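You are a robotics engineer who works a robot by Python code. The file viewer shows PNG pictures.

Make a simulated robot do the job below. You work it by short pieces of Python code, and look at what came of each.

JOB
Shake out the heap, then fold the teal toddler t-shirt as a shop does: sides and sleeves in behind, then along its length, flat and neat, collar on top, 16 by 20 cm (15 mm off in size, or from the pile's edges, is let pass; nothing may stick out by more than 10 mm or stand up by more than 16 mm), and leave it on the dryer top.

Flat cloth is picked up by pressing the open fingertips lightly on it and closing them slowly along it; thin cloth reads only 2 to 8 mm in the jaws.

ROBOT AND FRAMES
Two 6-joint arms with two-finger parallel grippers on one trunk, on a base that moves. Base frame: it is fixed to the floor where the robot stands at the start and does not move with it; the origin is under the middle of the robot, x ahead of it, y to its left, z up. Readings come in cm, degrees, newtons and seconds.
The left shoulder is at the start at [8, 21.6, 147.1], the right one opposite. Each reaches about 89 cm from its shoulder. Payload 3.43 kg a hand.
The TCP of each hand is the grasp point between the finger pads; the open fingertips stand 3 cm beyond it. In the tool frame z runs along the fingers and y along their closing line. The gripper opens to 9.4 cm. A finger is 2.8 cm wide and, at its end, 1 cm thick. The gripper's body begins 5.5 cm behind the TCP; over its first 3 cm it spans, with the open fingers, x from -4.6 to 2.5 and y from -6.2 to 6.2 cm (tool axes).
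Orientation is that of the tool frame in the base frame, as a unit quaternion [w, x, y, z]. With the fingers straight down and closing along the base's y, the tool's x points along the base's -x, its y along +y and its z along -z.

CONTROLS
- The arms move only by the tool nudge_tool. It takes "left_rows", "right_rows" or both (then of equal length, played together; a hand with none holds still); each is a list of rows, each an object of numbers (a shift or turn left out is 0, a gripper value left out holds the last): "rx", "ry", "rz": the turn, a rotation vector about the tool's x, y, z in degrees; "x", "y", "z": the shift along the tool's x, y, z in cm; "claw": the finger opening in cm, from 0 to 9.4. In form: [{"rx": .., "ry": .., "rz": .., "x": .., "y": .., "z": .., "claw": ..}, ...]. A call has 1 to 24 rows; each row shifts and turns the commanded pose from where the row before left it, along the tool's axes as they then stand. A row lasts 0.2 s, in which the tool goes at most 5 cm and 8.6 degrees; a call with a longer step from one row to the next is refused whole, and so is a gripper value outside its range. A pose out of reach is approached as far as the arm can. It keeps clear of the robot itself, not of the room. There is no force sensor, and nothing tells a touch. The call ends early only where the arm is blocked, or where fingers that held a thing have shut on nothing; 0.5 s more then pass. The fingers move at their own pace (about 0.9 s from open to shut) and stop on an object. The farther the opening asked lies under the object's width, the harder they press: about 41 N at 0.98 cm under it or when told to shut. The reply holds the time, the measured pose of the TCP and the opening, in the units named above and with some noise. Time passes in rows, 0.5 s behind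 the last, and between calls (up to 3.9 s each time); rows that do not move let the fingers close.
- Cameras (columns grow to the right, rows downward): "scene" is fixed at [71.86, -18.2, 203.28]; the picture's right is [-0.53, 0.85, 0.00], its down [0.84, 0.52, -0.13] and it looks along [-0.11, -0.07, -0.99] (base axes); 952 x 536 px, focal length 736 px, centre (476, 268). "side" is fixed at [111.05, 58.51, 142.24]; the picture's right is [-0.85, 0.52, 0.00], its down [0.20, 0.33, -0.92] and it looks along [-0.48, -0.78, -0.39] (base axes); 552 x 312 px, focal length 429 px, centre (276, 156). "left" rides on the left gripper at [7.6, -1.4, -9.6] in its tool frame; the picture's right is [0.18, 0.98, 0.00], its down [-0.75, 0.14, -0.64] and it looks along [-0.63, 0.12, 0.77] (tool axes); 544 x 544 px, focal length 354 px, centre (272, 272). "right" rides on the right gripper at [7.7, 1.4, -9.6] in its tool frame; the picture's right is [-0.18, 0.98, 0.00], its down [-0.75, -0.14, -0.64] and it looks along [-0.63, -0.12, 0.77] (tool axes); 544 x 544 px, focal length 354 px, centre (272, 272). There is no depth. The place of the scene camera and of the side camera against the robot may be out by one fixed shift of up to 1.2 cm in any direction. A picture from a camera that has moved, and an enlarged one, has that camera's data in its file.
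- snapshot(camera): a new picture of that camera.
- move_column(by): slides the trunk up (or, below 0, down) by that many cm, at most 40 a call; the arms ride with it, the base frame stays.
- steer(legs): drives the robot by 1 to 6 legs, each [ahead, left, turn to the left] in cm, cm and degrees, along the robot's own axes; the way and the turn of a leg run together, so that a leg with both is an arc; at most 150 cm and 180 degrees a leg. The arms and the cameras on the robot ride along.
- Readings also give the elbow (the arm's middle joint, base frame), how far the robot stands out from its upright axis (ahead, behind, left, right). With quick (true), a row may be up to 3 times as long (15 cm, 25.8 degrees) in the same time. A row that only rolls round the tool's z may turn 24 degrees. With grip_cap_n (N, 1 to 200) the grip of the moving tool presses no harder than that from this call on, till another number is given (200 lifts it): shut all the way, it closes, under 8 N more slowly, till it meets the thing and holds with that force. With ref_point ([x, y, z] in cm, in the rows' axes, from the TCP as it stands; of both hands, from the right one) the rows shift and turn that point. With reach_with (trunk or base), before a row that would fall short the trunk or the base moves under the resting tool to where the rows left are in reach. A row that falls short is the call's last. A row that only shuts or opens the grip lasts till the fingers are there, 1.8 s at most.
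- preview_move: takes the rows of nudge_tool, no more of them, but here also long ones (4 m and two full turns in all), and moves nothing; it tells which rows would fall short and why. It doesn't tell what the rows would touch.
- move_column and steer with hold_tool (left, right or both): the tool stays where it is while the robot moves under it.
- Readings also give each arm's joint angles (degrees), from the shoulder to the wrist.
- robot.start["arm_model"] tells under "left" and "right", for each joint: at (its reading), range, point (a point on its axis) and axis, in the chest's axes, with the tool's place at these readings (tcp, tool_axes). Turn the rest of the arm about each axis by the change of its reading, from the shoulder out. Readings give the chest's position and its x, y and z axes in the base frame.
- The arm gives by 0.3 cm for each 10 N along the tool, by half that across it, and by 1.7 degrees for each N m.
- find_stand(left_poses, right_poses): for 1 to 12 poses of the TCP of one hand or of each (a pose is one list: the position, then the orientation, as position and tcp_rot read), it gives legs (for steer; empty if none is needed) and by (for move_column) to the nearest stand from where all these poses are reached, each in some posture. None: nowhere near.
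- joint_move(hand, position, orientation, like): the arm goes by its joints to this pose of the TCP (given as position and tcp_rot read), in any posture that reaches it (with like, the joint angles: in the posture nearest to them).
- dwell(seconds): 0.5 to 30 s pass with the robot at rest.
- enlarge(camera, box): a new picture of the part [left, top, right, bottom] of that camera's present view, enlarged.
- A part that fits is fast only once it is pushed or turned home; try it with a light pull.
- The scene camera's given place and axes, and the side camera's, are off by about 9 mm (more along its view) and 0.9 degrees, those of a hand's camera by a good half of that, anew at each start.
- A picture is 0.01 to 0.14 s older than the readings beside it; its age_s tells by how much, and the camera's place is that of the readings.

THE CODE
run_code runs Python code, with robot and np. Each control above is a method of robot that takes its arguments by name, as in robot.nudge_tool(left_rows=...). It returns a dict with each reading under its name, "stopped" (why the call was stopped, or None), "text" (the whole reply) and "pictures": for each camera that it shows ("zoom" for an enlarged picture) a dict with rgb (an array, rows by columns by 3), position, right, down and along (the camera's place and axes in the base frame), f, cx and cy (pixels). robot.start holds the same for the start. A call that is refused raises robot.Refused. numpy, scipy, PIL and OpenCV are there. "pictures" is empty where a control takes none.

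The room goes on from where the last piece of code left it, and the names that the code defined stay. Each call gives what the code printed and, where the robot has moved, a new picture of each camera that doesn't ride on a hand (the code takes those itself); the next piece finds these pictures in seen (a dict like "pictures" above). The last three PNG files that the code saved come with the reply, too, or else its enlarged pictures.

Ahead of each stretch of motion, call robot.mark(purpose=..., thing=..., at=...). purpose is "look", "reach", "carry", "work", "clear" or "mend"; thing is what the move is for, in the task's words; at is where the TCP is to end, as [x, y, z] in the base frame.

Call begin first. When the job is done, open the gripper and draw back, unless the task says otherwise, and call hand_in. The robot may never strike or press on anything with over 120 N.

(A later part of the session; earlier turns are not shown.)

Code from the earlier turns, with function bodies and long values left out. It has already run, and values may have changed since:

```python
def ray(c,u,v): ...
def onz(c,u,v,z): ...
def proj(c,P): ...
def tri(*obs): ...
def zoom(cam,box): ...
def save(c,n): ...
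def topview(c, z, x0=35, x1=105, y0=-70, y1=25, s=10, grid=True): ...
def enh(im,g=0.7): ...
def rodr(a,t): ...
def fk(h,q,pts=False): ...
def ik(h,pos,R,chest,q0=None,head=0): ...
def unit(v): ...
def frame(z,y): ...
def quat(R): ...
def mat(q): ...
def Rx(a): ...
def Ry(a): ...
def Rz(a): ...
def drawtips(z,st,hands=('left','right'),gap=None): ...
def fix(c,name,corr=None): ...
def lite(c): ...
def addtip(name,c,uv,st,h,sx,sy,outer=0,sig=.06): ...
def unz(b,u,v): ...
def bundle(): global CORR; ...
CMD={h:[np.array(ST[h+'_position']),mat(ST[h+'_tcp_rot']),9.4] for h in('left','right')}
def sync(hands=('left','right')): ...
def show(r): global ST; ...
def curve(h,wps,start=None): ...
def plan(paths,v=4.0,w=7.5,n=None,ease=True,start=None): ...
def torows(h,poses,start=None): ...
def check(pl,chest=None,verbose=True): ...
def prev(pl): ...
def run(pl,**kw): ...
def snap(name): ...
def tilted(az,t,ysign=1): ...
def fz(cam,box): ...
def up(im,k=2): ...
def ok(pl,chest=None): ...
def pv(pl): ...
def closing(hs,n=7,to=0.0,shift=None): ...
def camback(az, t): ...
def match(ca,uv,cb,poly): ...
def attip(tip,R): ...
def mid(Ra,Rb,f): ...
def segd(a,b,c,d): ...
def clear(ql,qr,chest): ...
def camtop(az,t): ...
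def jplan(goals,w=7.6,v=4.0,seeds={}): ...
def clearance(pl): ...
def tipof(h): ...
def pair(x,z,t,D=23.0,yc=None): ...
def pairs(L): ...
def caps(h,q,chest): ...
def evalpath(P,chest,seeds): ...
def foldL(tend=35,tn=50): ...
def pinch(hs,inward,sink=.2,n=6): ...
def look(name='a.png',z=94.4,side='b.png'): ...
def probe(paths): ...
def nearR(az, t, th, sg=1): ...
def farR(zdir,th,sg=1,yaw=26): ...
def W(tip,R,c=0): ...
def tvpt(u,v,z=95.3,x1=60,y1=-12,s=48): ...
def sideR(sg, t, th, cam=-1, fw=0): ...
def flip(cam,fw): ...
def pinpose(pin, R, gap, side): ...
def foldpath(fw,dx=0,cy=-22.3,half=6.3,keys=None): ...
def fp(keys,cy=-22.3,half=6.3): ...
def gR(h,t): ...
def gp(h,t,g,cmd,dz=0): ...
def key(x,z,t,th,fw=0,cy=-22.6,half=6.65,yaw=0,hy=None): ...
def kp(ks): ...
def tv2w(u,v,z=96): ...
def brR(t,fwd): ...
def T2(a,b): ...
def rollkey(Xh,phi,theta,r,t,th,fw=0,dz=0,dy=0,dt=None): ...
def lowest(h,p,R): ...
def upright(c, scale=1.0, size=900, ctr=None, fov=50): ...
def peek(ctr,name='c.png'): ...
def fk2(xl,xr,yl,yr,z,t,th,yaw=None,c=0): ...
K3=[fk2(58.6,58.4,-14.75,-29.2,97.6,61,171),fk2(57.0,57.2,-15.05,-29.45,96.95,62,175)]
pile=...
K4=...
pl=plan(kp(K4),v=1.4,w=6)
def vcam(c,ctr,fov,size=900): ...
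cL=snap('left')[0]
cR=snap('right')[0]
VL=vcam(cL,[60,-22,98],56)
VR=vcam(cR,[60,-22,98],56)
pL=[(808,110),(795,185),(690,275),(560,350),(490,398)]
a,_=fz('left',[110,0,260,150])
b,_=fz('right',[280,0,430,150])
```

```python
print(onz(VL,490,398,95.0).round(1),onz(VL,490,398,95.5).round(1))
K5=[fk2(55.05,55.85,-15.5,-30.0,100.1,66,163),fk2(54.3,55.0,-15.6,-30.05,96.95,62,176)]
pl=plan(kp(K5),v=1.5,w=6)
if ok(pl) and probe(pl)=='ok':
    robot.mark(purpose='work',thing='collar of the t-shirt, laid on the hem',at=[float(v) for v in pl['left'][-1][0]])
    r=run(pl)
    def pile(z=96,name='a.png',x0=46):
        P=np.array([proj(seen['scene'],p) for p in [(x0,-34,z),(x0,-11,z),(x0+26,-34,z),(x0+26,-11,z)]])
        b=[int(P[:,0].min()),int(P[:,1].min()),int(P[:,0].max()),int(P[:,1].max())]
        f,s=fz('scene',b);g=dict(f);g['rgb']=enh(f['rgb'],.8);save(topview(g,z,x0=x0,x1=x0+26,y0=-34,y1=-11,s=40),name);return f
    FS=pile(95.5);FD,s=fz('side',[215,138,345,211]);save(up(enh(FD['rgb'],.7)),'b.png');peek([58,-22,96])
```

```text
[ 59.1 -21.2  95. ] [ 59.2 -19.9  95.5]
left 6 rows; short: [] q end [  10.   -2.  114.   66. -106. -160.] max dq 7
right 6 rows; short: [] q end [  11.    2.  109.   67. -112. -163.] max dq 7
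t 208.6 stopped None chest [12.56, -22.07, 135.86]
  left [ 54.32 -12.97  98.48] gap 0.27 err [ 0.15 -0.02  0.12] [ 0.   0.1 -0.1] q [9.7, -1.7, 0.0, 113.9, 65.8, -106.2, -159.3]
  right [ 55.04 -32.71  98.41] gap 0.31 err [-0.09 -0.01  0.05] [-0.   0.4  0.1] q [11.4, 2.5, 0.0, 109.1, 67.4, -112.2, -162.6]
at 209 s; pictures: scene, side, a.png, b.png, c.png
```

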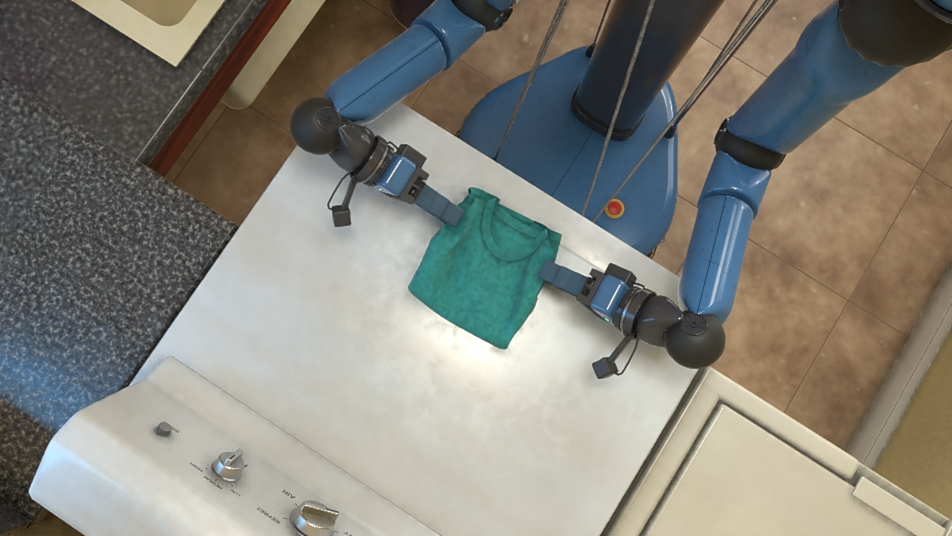

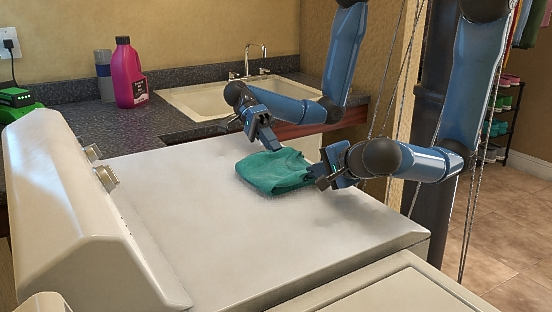

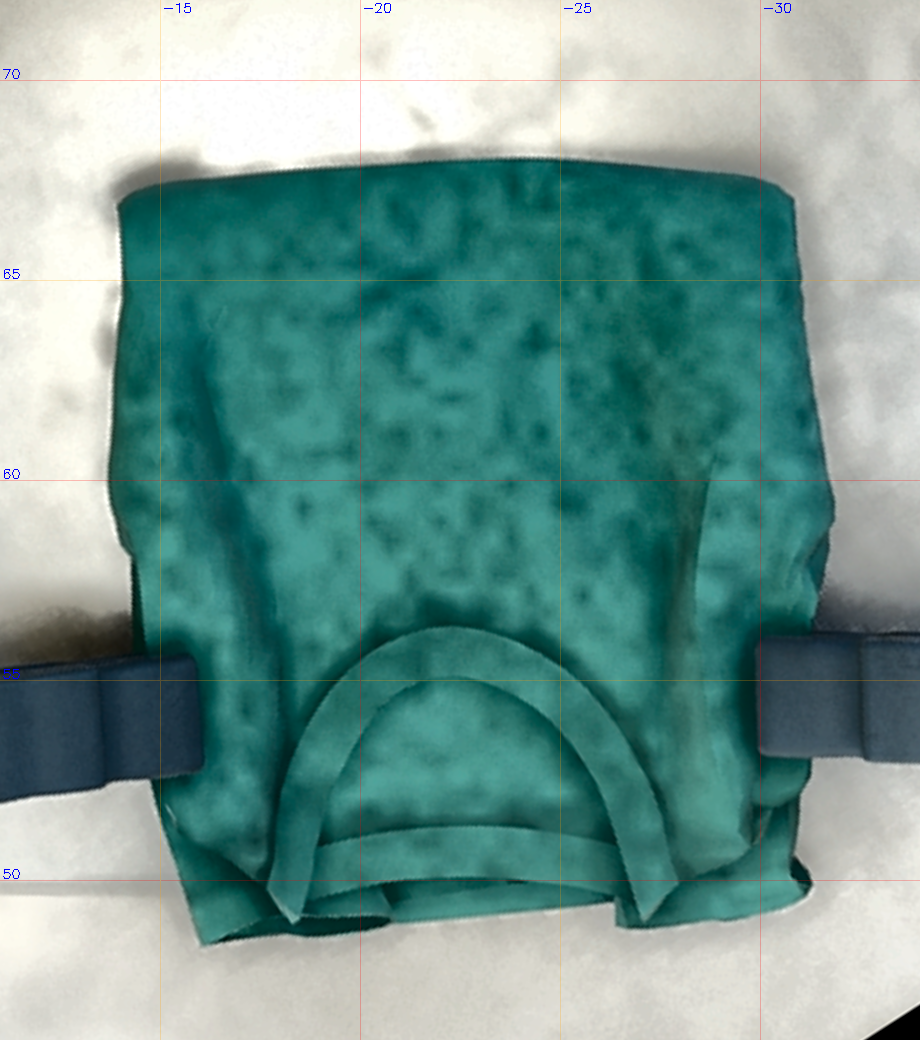

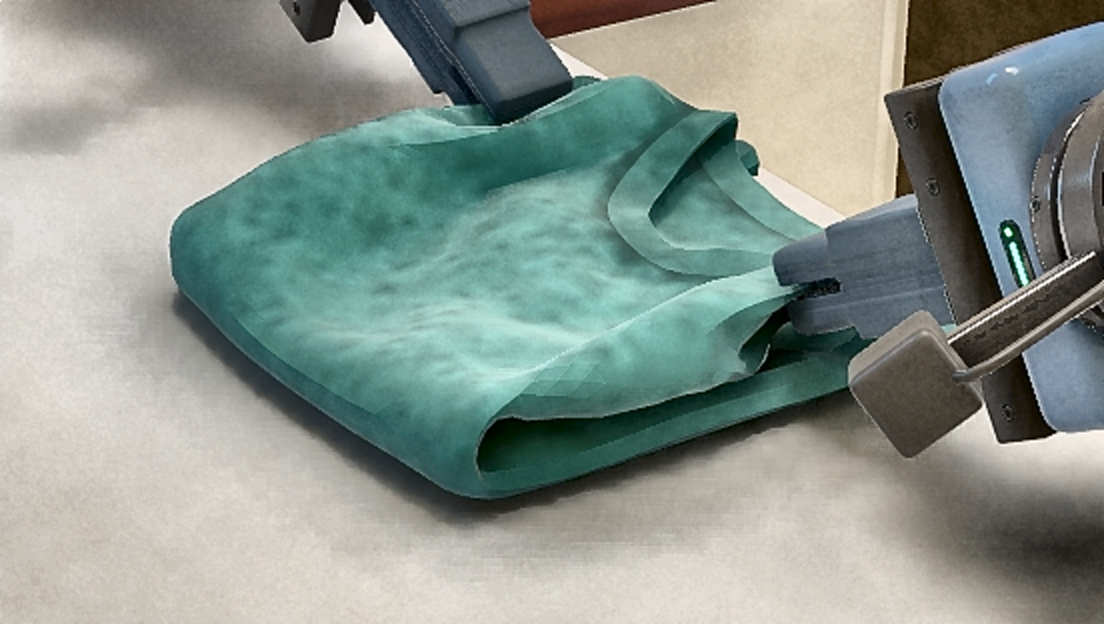

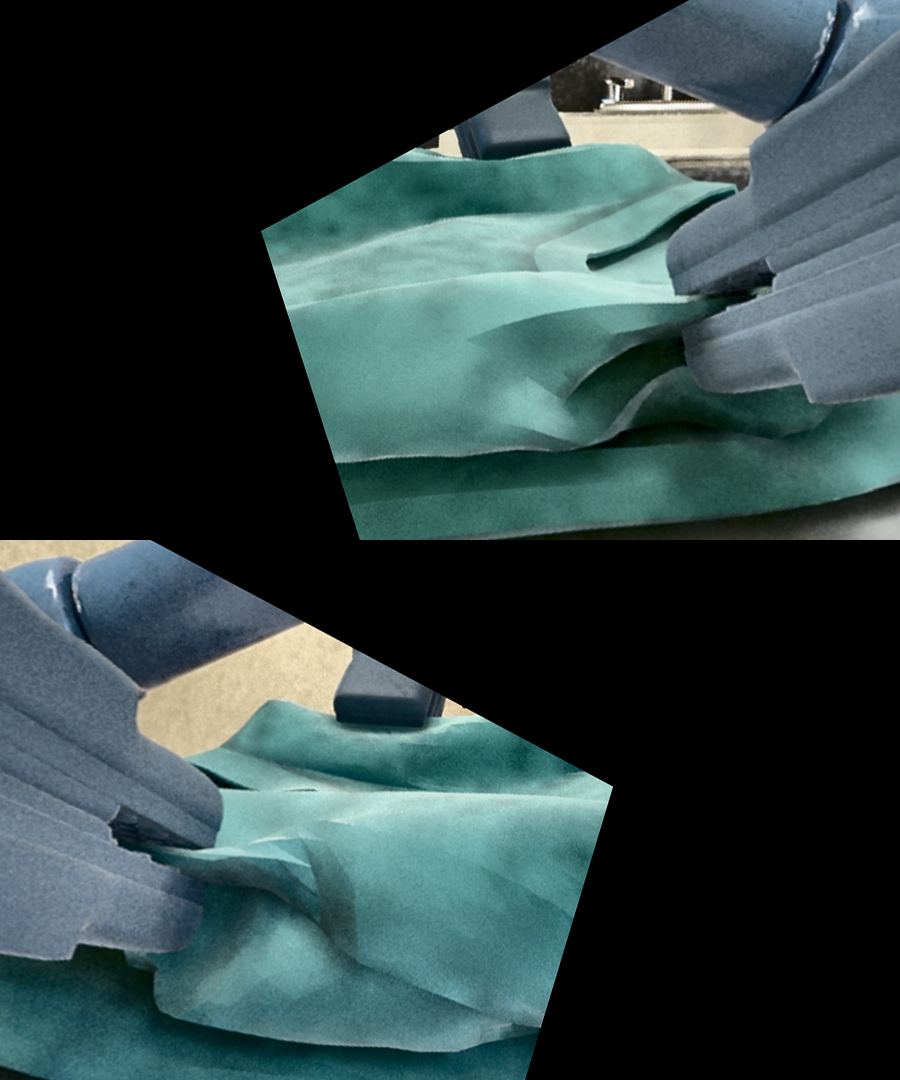

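```python
ks=[key(55.8,100.3,66,163,0,-22.75,7.2,3),key(58.3,104.3,72,140,2,-22.7,7.0,2.5),key(62.5,107.3,80,115,5,-22.55,6.7,2),key(67.8,108.1,83,88,8,-22.45,6.35,1),
    key(74.3,105.2,74,60,9,-22.35,6.05,0),key(79.5,100.4,54,31,7,-22.3,5.8,-.5),key(82.9,97.2,36,8,3,-22.3,5.6,-1),key(84.3,95.9,25,0,0,-22.3,5.5,-1)]
pl=plan(kp(ks),v=3.5,w=8.2)
sub={h:pl[h][:24] for h in pl}
print(clearance(pl))
if ok(pl) and probe(sub)=='ok':
    robot.mark(purpose='mend',thing='t-shirt, opened again because the sleeves bunched in the fold',at=[float(v) for v in pl['left'][-1][0]])
    r=run(pl)
    cL=snap('left')[0];cR=snap('right')[0]
    save(np.hstack([enh(cL['rgb'],.7),enh(cR['rgb'],.7)]),'c.png')
    f1,f2=look()
```

```text
[12.3, 12.2, 12.1, 12.0, 11.9, 11.8, 11.6, 11.5, 11.3, 11.1, 10.9, 10.7, 10.5, 10.4, 10.2, 10.0, 9.9, 9.7, 9.5, 9.3, 9.1, 8.9, 8.7, 8.4, 7.6, 6.2]
left 26 rows; short: [] q end [ -6.  57.  36.  25. -91.   5.] max dq 10
right 26 rows; short: [] q end [ -5.  55.  40.  25. -92.   8.] max dq 10
t 215.0 stopped None chest [12.57, -22.1, 135.86]
  left [ 84.56 -15.6   98.85] gap 0.27 err [ 0.14 -0.07  0.23] [-0.2 -0.4 -0.1] q [-5.7, 57.1, 0.0, 36.3, 25.1, -90.7, 5.4]
  right [ 84.21 -29.07  98.6 ] gap 0.31 err [ 0.03 -0.   -0.02] [-0.2 -0.2  0.1] q [-5.4, 55.0, 0.0, 40.2, 24.6, -91.9, 7.8]
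at 215 s; pictures: scene, side, c.png, a.png, b.png
```

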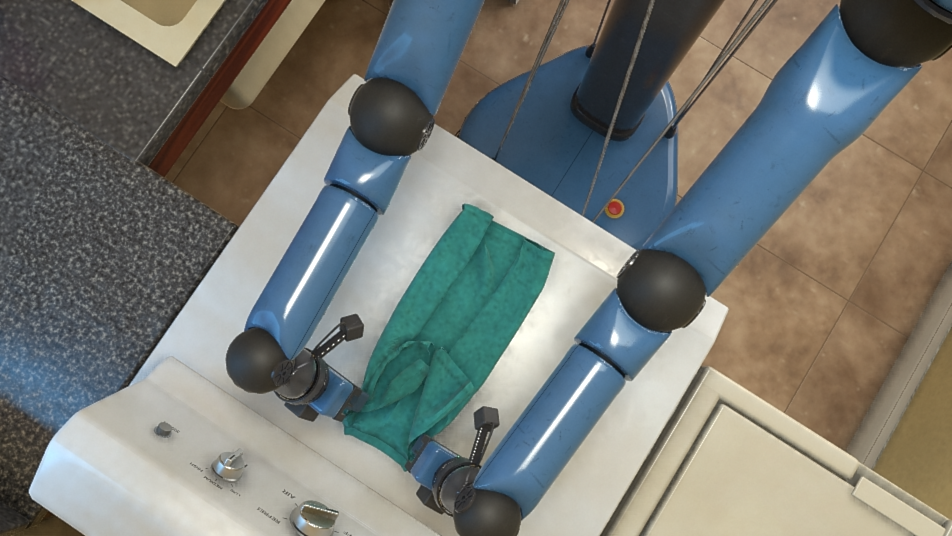

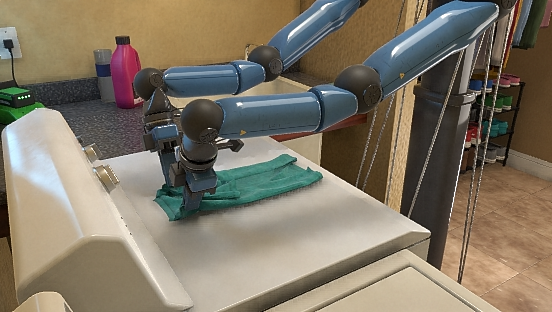

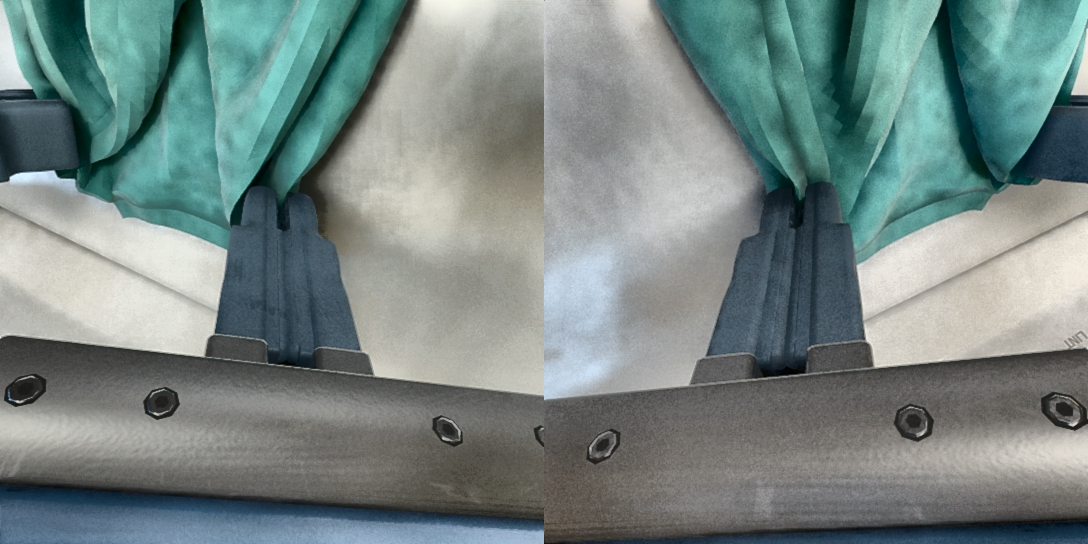

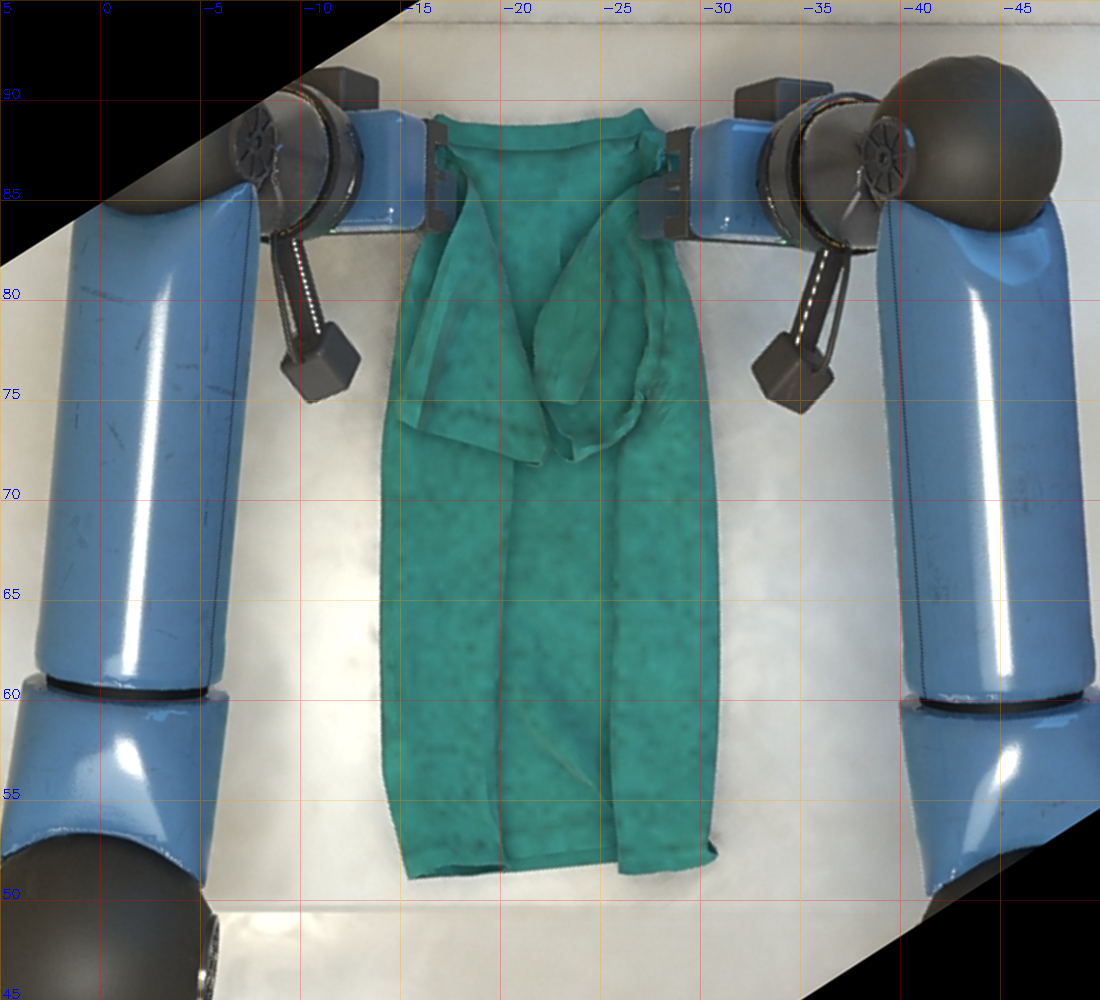

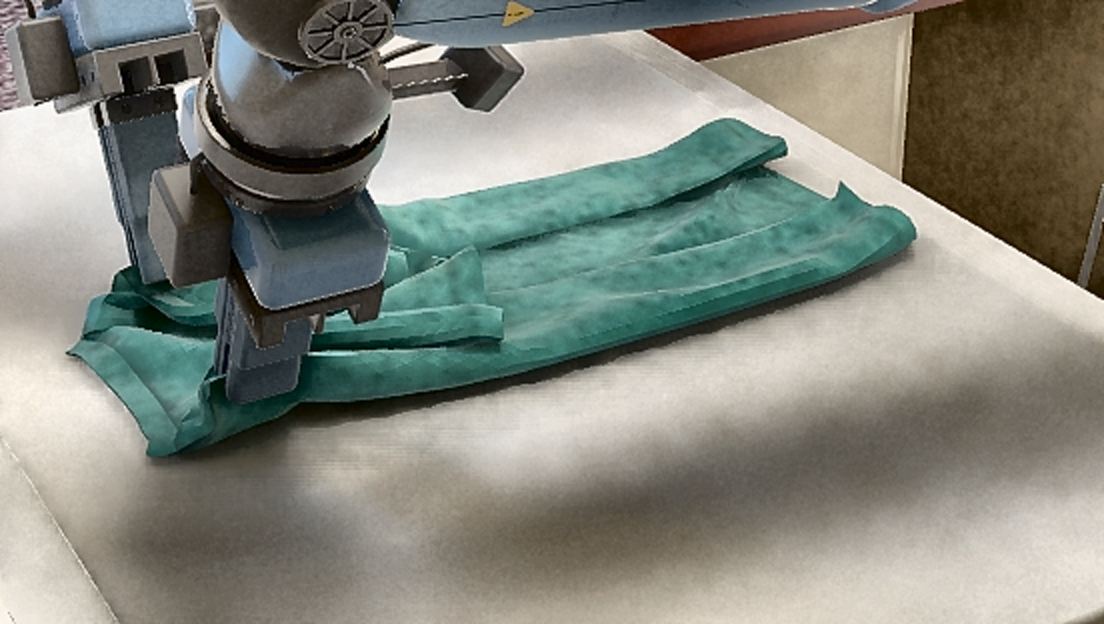

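```python
def shoulder(z=96,name='a.png'):
    P=np.array([proj(seen['scene'],p) for p in [(70,-33,z),(70,-13,z),(90,-33,z),(90,-13,z)]])
    b=[int(P[:,0].min()),int(P[:,1].min()),int(P[:,0].max()),int(P[:,1].max())]
    f,s=fz('scene',b);g=dict(f);g['rgb']=enh(f['rgb'],.7);save(topview(g,z,x0=70,x1=90,y0=-33,y1=-13,s=50),name);return f
FS=shoulder()
save(up(enh(cL['rgb'],.7))[:700],'b.png');save(up(enh(cR['rgb'],.7))[:700],'c.png')
```

```text
at 215 s; pictures: a.png, b.png, c.png
```

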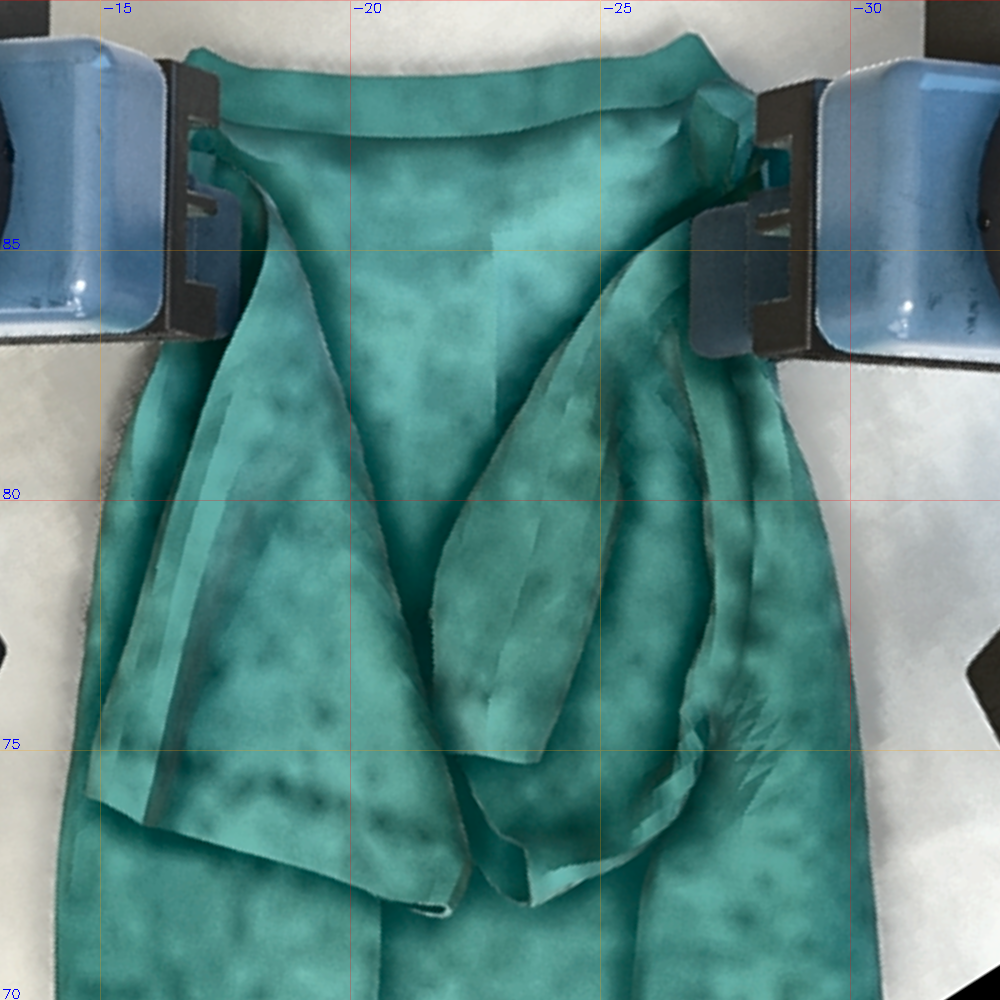

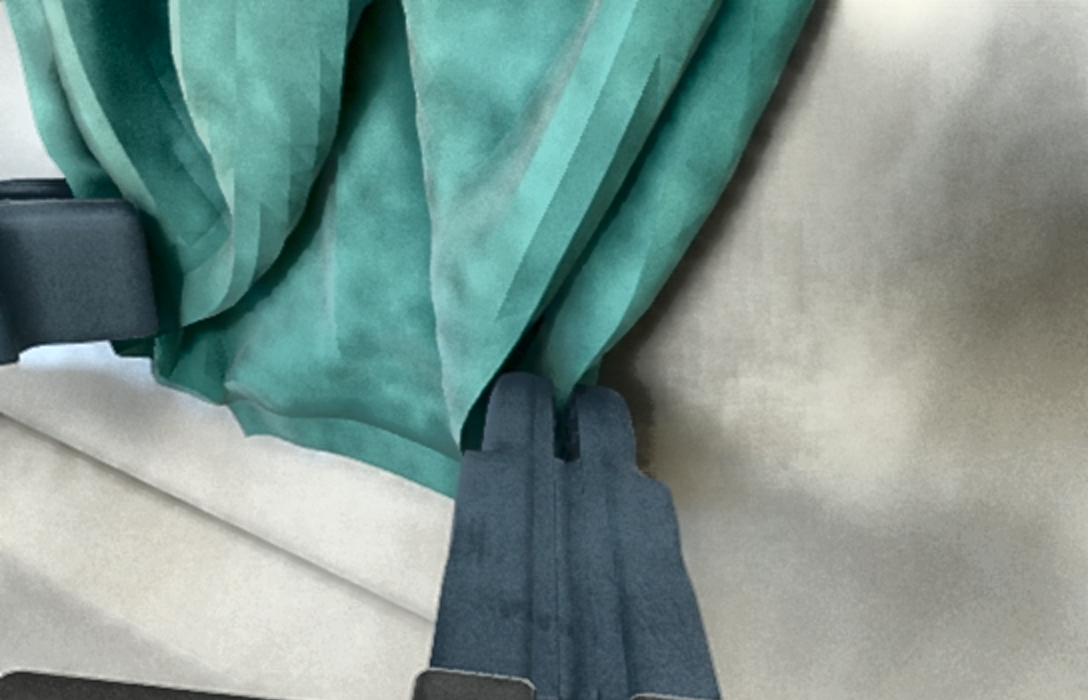

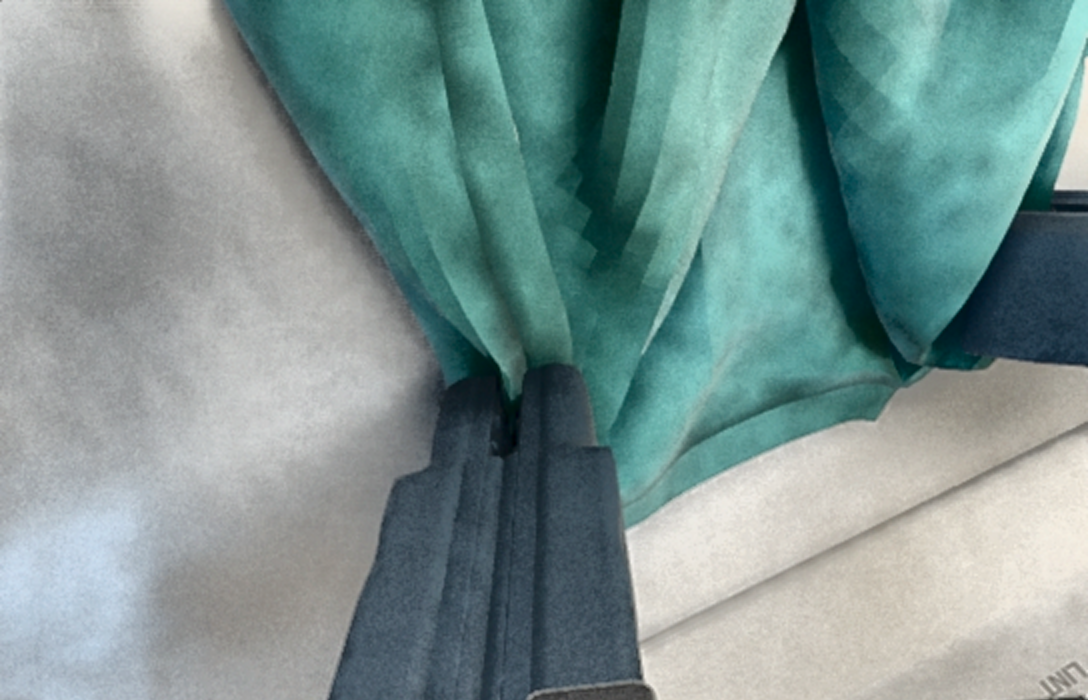

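```python
kS=key(84.1,95.7,52,0,3,-22.8,7.65,-1)
kS['left']=W([84.2,-15.15,95.7],Rz(-1)@sideR(1,55,0,-1,7),0)
kS['right']=W([84.0,-30.45,95.5],Rz(-2)@sideR(-1,42,0,-1,3),0)
pl=plan(kp([kS]),v=1,w=7.5)
print({h:(min(lowest(h,p,R)[0] for p,R,c in pl[h])) for h in pl})
if ok(pl) and probe(pl)=='ok':
    robot.mark(purpose='mend',thing='shoulders of the t-shirt, spread flat',at=[float(v) for v in pl['left'][-1][0]])
    r=run(pl)
    cL=snap('left')[0];cR=snap('right')[0]
    save(np.hstack([enh(cL['rgb'],.7),enh(cR['rgb'],.7)]),'c.png')
    FS=shoulder();f2,s2=fz('side',[140,130,360,255]);save(up(enh(f2['rgb'],.7)),'b.png')
```

```text
{'left': np.float64(95.4), 'right': np.float64(97.6)}
left 6 rows; short: [] q end [  4.  51.  33.  55. -85.  -8.] max dq 6
right 6 rows; short: [] q end [  2.  50.  41.  42. -90.   1.] max dq 3
t 217.1 stopped None chest [12.57, -22.09, 135.86]
  left [ 84.06 -12.67  97.62] gap 0.23 err [0.12 0.04 0.2 ] [-0.2 -0.4  0.2] q [4.3, 51.0, 0.0, 33.7, 55.5, -85.2, -7.6]
  right [ 83.79 -32.52  97.72] gap 0.31 err [-0.04 -0.07 -0.01] [ 0.  -0.1  0. ] q [2.3, 50.1, 0.0, 42.1, 41.9, -89.8, 1.1]
at 217 s; pictures: scene, side, c.png, a.png, b.png
```

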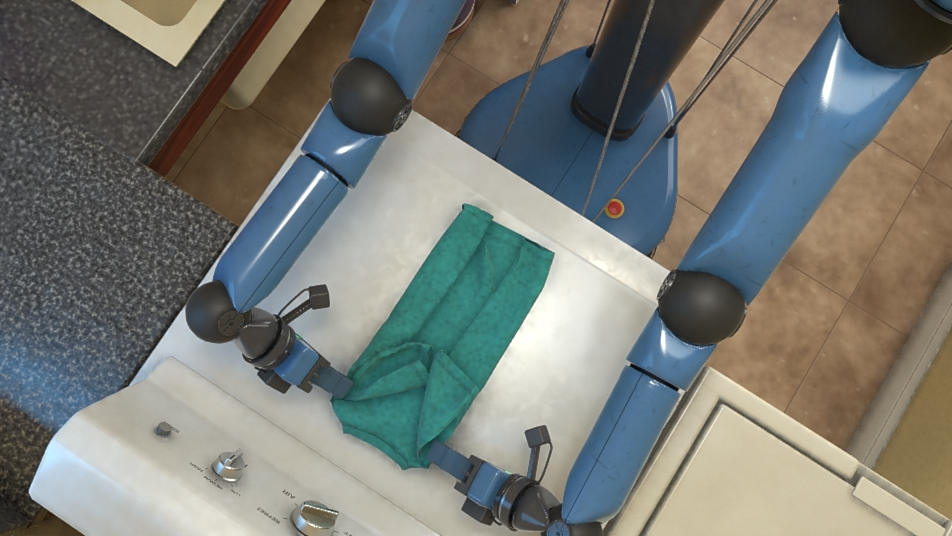

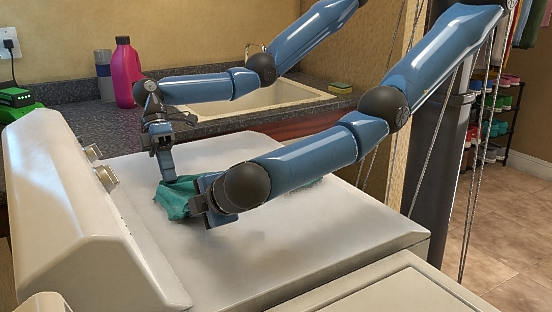

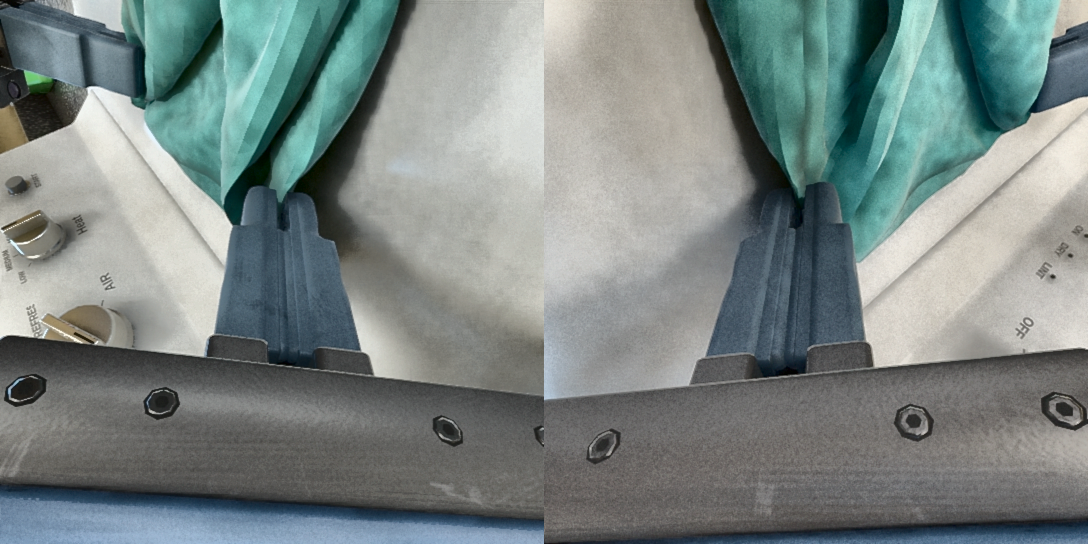

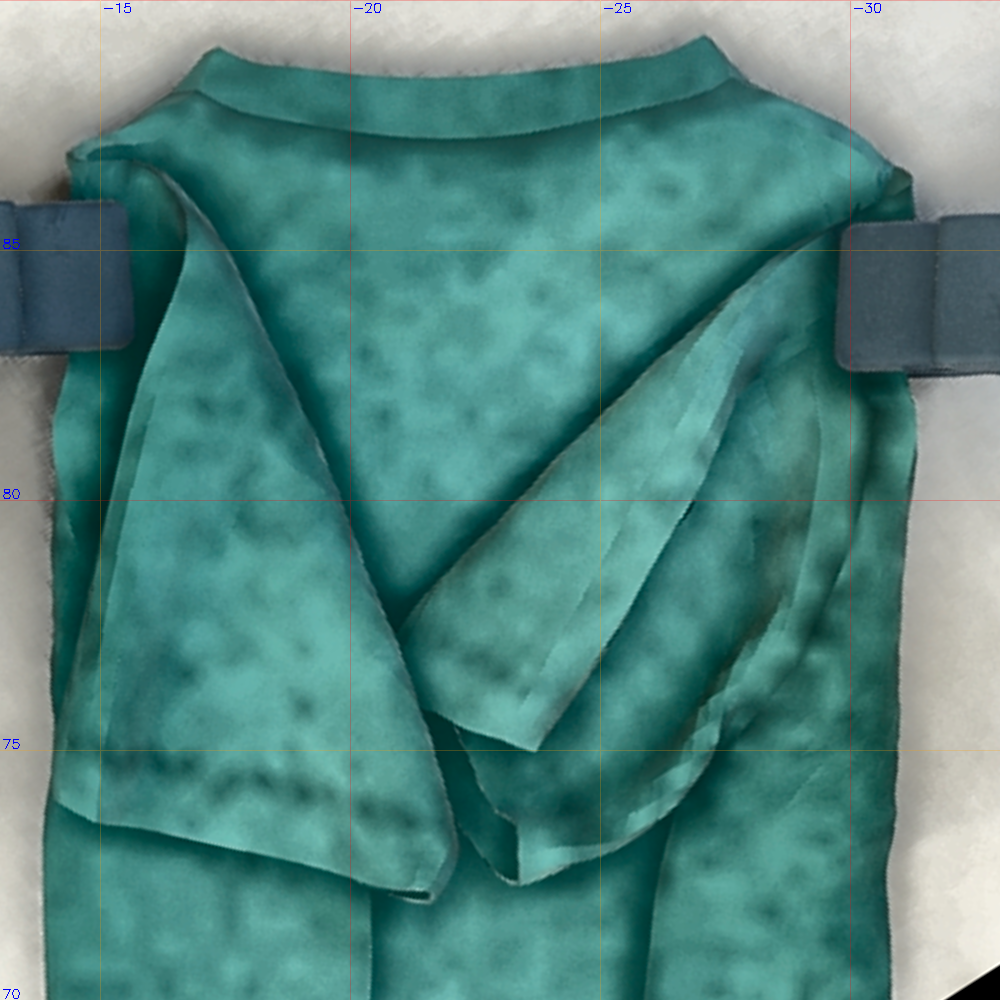

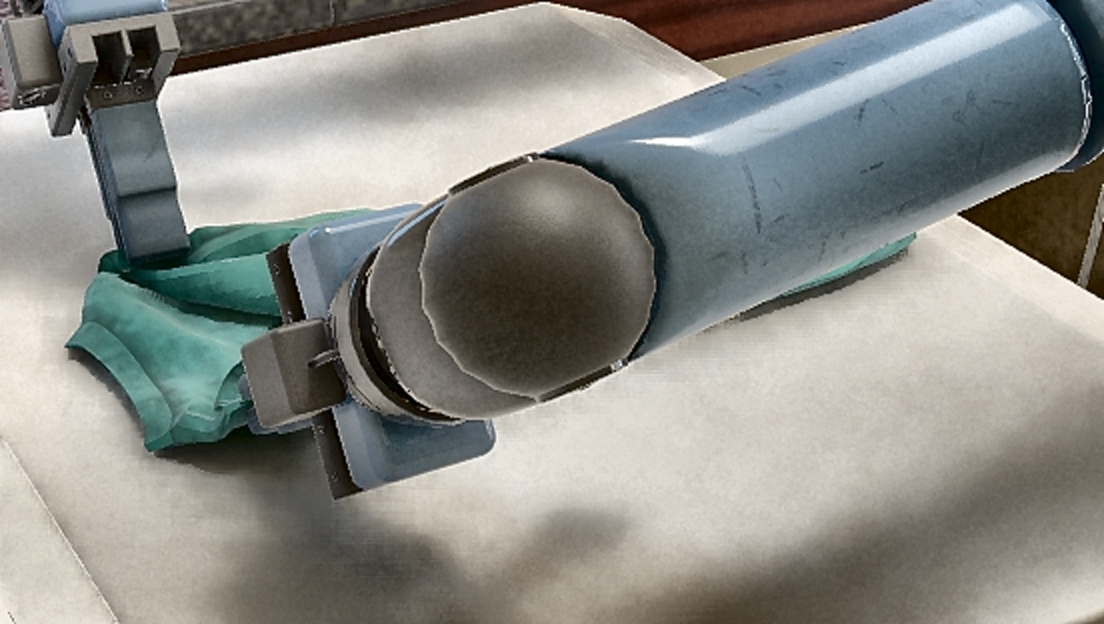

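```python
a,_=fz('left',[230,150,340,260]);b,_=fz('right',[200,150,310,260])
save(np.hstack([enh(a['rgb'],.6),enh(b['rgb'],.6)]),'c.png')
save(up(enh(cR['rgb'],.7))[:600],'b.png')
```

```text
at 217 s; pictures: c.png, b.png
```

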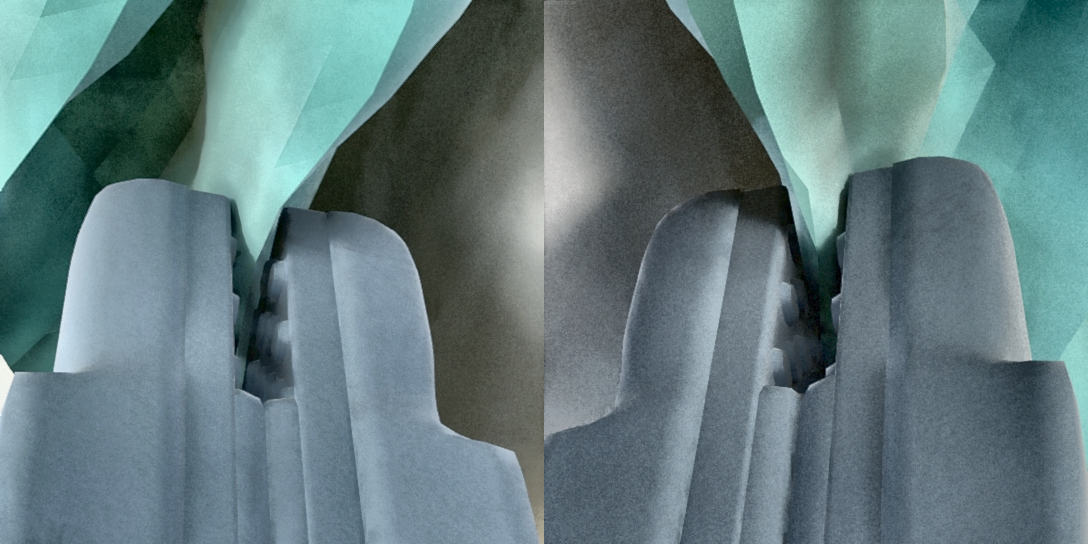

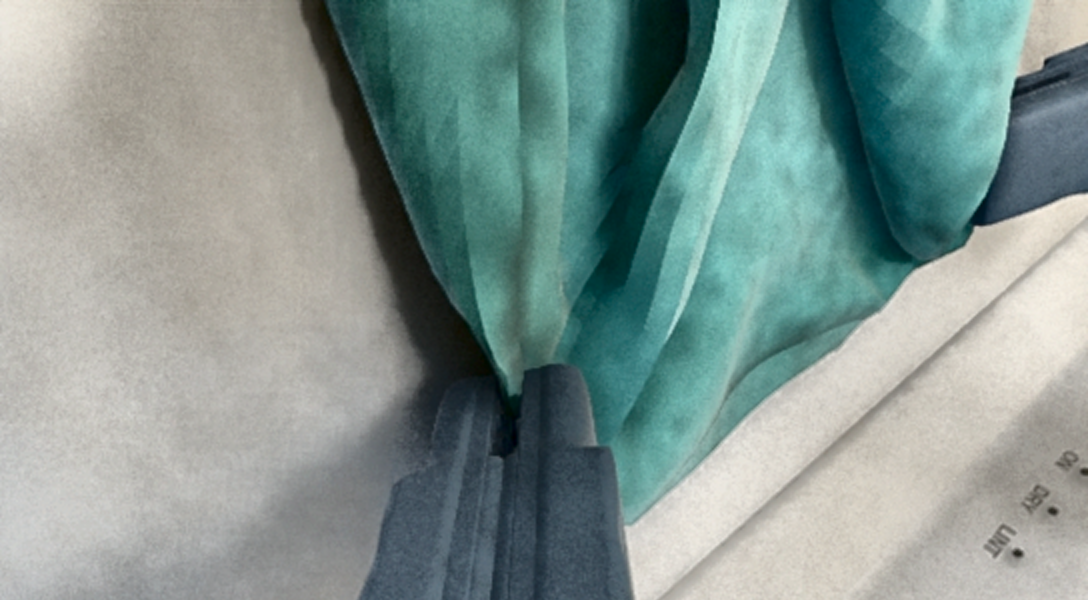

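```python
Rr=CMD['right'][1];tr=tipof('right')+[0,-.1,-.15]
A=[W(tr,Rr,1.0),W(tr,Rr,2.0),W(tr,Rr,2.0)]
RP=Ry(-4)@Rz(-32)@sideR(-1,12,0)
B=plan({'right':[W(tr-2.4*Rr[:,2],Rr,2.0),W([80.5,-29,100.5],mid(Rr,RP,.55),2.6),W([76.3,-24.4,99.8],RP,3.0)]},v=3,w=7.5,start={'right':A[-1]})
pl={'right':A+B['right']};print(clearance(pl))
if ok(pl) and probe(pl)=='ok' and min(clearance(pl))>2:
    robot.mark(purpose='mend',thing='right sleeve of the t-shirt',at=[float(v) for v in pl['right'][-1][0]])
    r=run(pl)
    cL=snap('left')[0];cR=snap('right')[0]
    save(up(enh(cR['rgb'],.7)),'c.png');save(up(enh(cL['rgb'],.7))[:600],'b.png')
    FS2=shoulder()
```

```text
[13.0, 13.0, 13.0, 14.2, 14.6, 13.9, 13.0, 12.1, 11.1, 10.1, 9.8]
right 11 rows; short: [] q end [ -16.   37.   85.    7. -109.   51.] max dq 11
t 220.5 stopped None chest [12.59, -22.1, 135.86]
  left [ 84.09 -12.7   97.67] gap 0.23 err [0.15 0.01 0.25] [-0.2 -0.3  0.3] q [4.2, 51.0, 0.0, 33.8, 55.5, -85.2, -7.5]
  right [ 75.78 -25.   102.73] gap 3.12 err [ 0.01 -0.07  0.03] [-0.3  0.1 -0.3] q [-16.4, 37.0, 0.0, 84.6, 6.9, -108.8, 51.3]
at 221 s; pictures: scene, side, c.png, b.png, a.png
```

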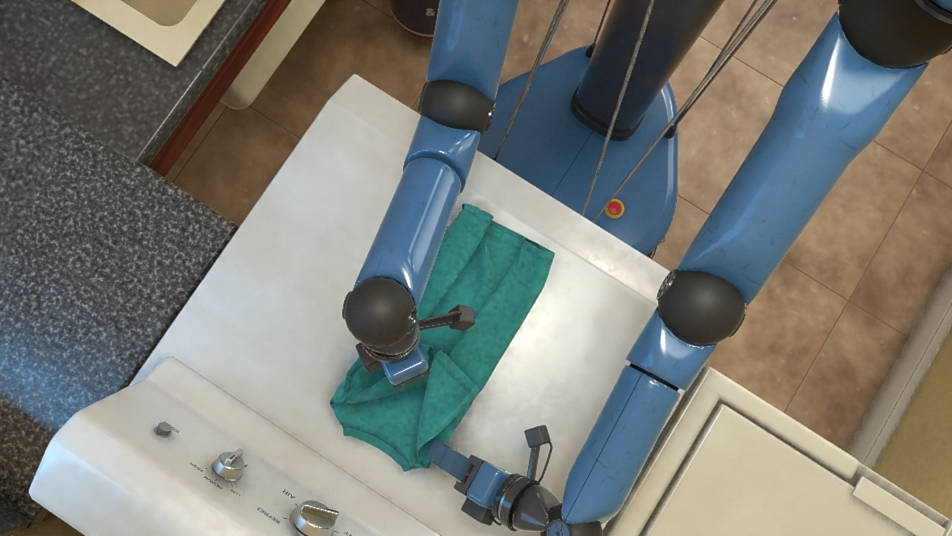

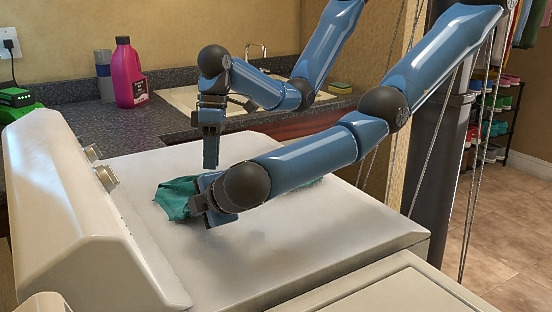

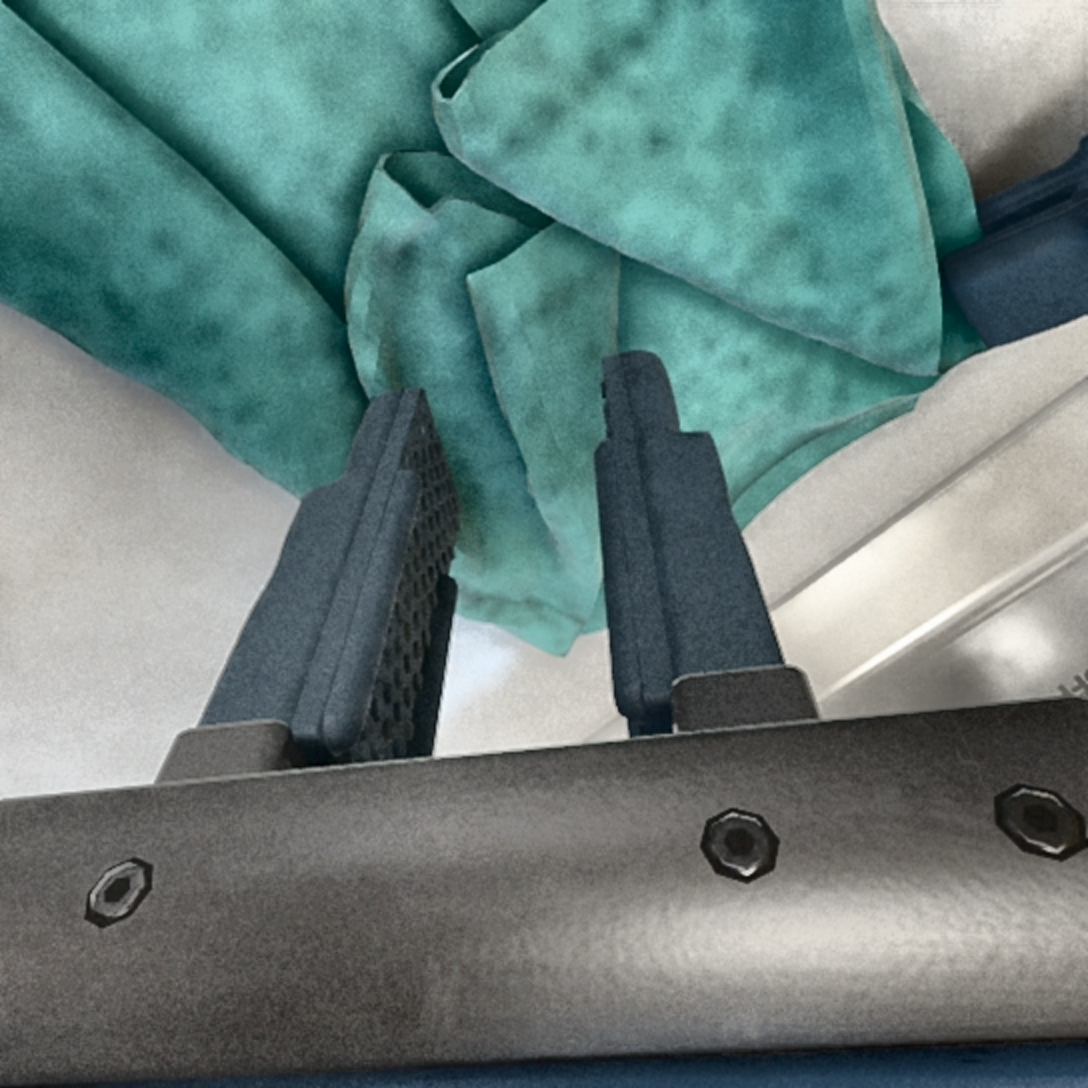

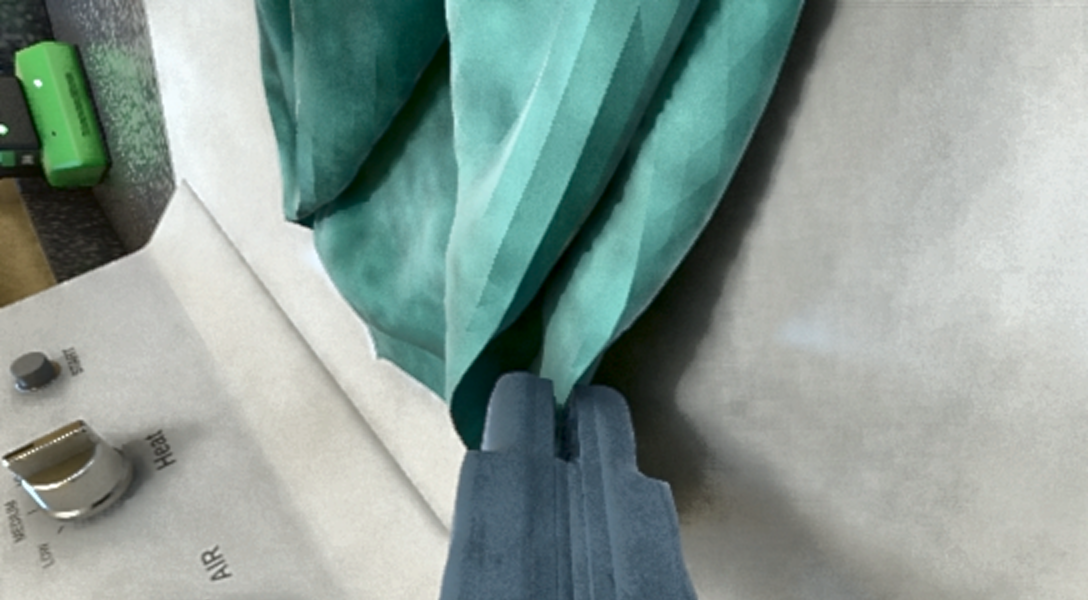

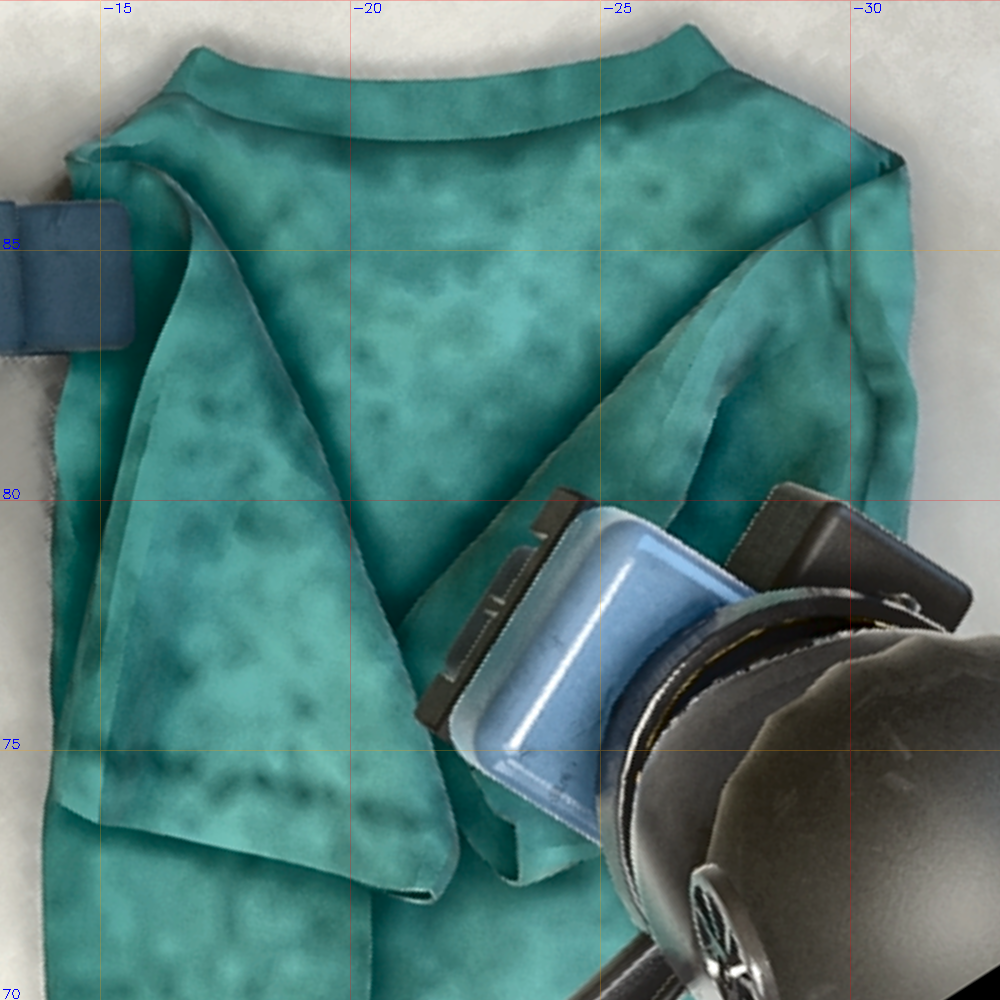

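```python
print('tip',tri((cR,467/2,275/2),(FS,*proj(FS,tv2w(537,750)))))
print('lower corner',tri((cR,383/2,155/2),(FS2,*proj(FS2,tv2w(517,884)))))
print('left lower corner',tri((cR,440/2,92/2),(FS2,*proj(FS2,tv2w(430,895)))))
print('notch',tri((cR,430/2,208/2),(FS2,*proj(FS2,tv2w(515,825)))))
pe=[proj(FS,tv2w(*q)) for q in [(537,750),(605,650),(660,560),(695,495),(730,410)]]
for q in [(478,330),(495,385),(515,440),(530,490)]: print('edge',match(cR,(q[0]/2,q[1]/2),FS,pe))
pc=[proj(FS,tv2w(*q)) for q in [(537,750),(480,732),(430,712)]]
for q in [(510,252),(552,225)]: print('cuff',match(cR,(q[0]/2,q[1]/2),FS,pc))
ph=[proj(FS2,tv2w(*q)) for q in [(400,630),(470,550),(560,455),(660,345)]]
for q in [(620,260),(617,320),(612,350)]: print('hinge',match(cR,(q[0]/2,q[1]/2),FS2,ph))
save(topview(cR,95.8,x0=70,x1=86,y0=-32,y1=-16,s=55),'a.png')
```

```text
tip (array([ 75.03, -23.77,  95.12]), [0.02, 0.02])
lower corner (array([ 72.36, -23.38,  94.03]), [0.07, 0.07])
left lower corner (array([ 72.1 , -21.6 ,  95.88]), [0.01, 0.01])
notch (array([ 73.53, -23.33,  94.99]), [0.03, 0.03])
edge (array([ 75.99, -24.44,  95.46]), 0.01)
edge (array([ 76.77, -24.93,  96.49]), 0.0)
edge (array([ 77.39, -25.27,  97.82]), 0.0)
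edge (array([ 78.34, -25.83,  98.31]), 0.0)
cuff (array([ 75.36, -22.72,  95.2 ]), 0.0)
cuff (array([ 75.79, -21.68,  94.81]), 0.01)
hinge (array([ 77.45, -21.03,  95.1 ]), 0.0)
hinge (array([ 78.56, -22.  ,  95.1 ]), 0.0)
hinge (array([ 79.21, -22.59,  94.91]), 0.01)
at 221 s; pictures: a.png
```

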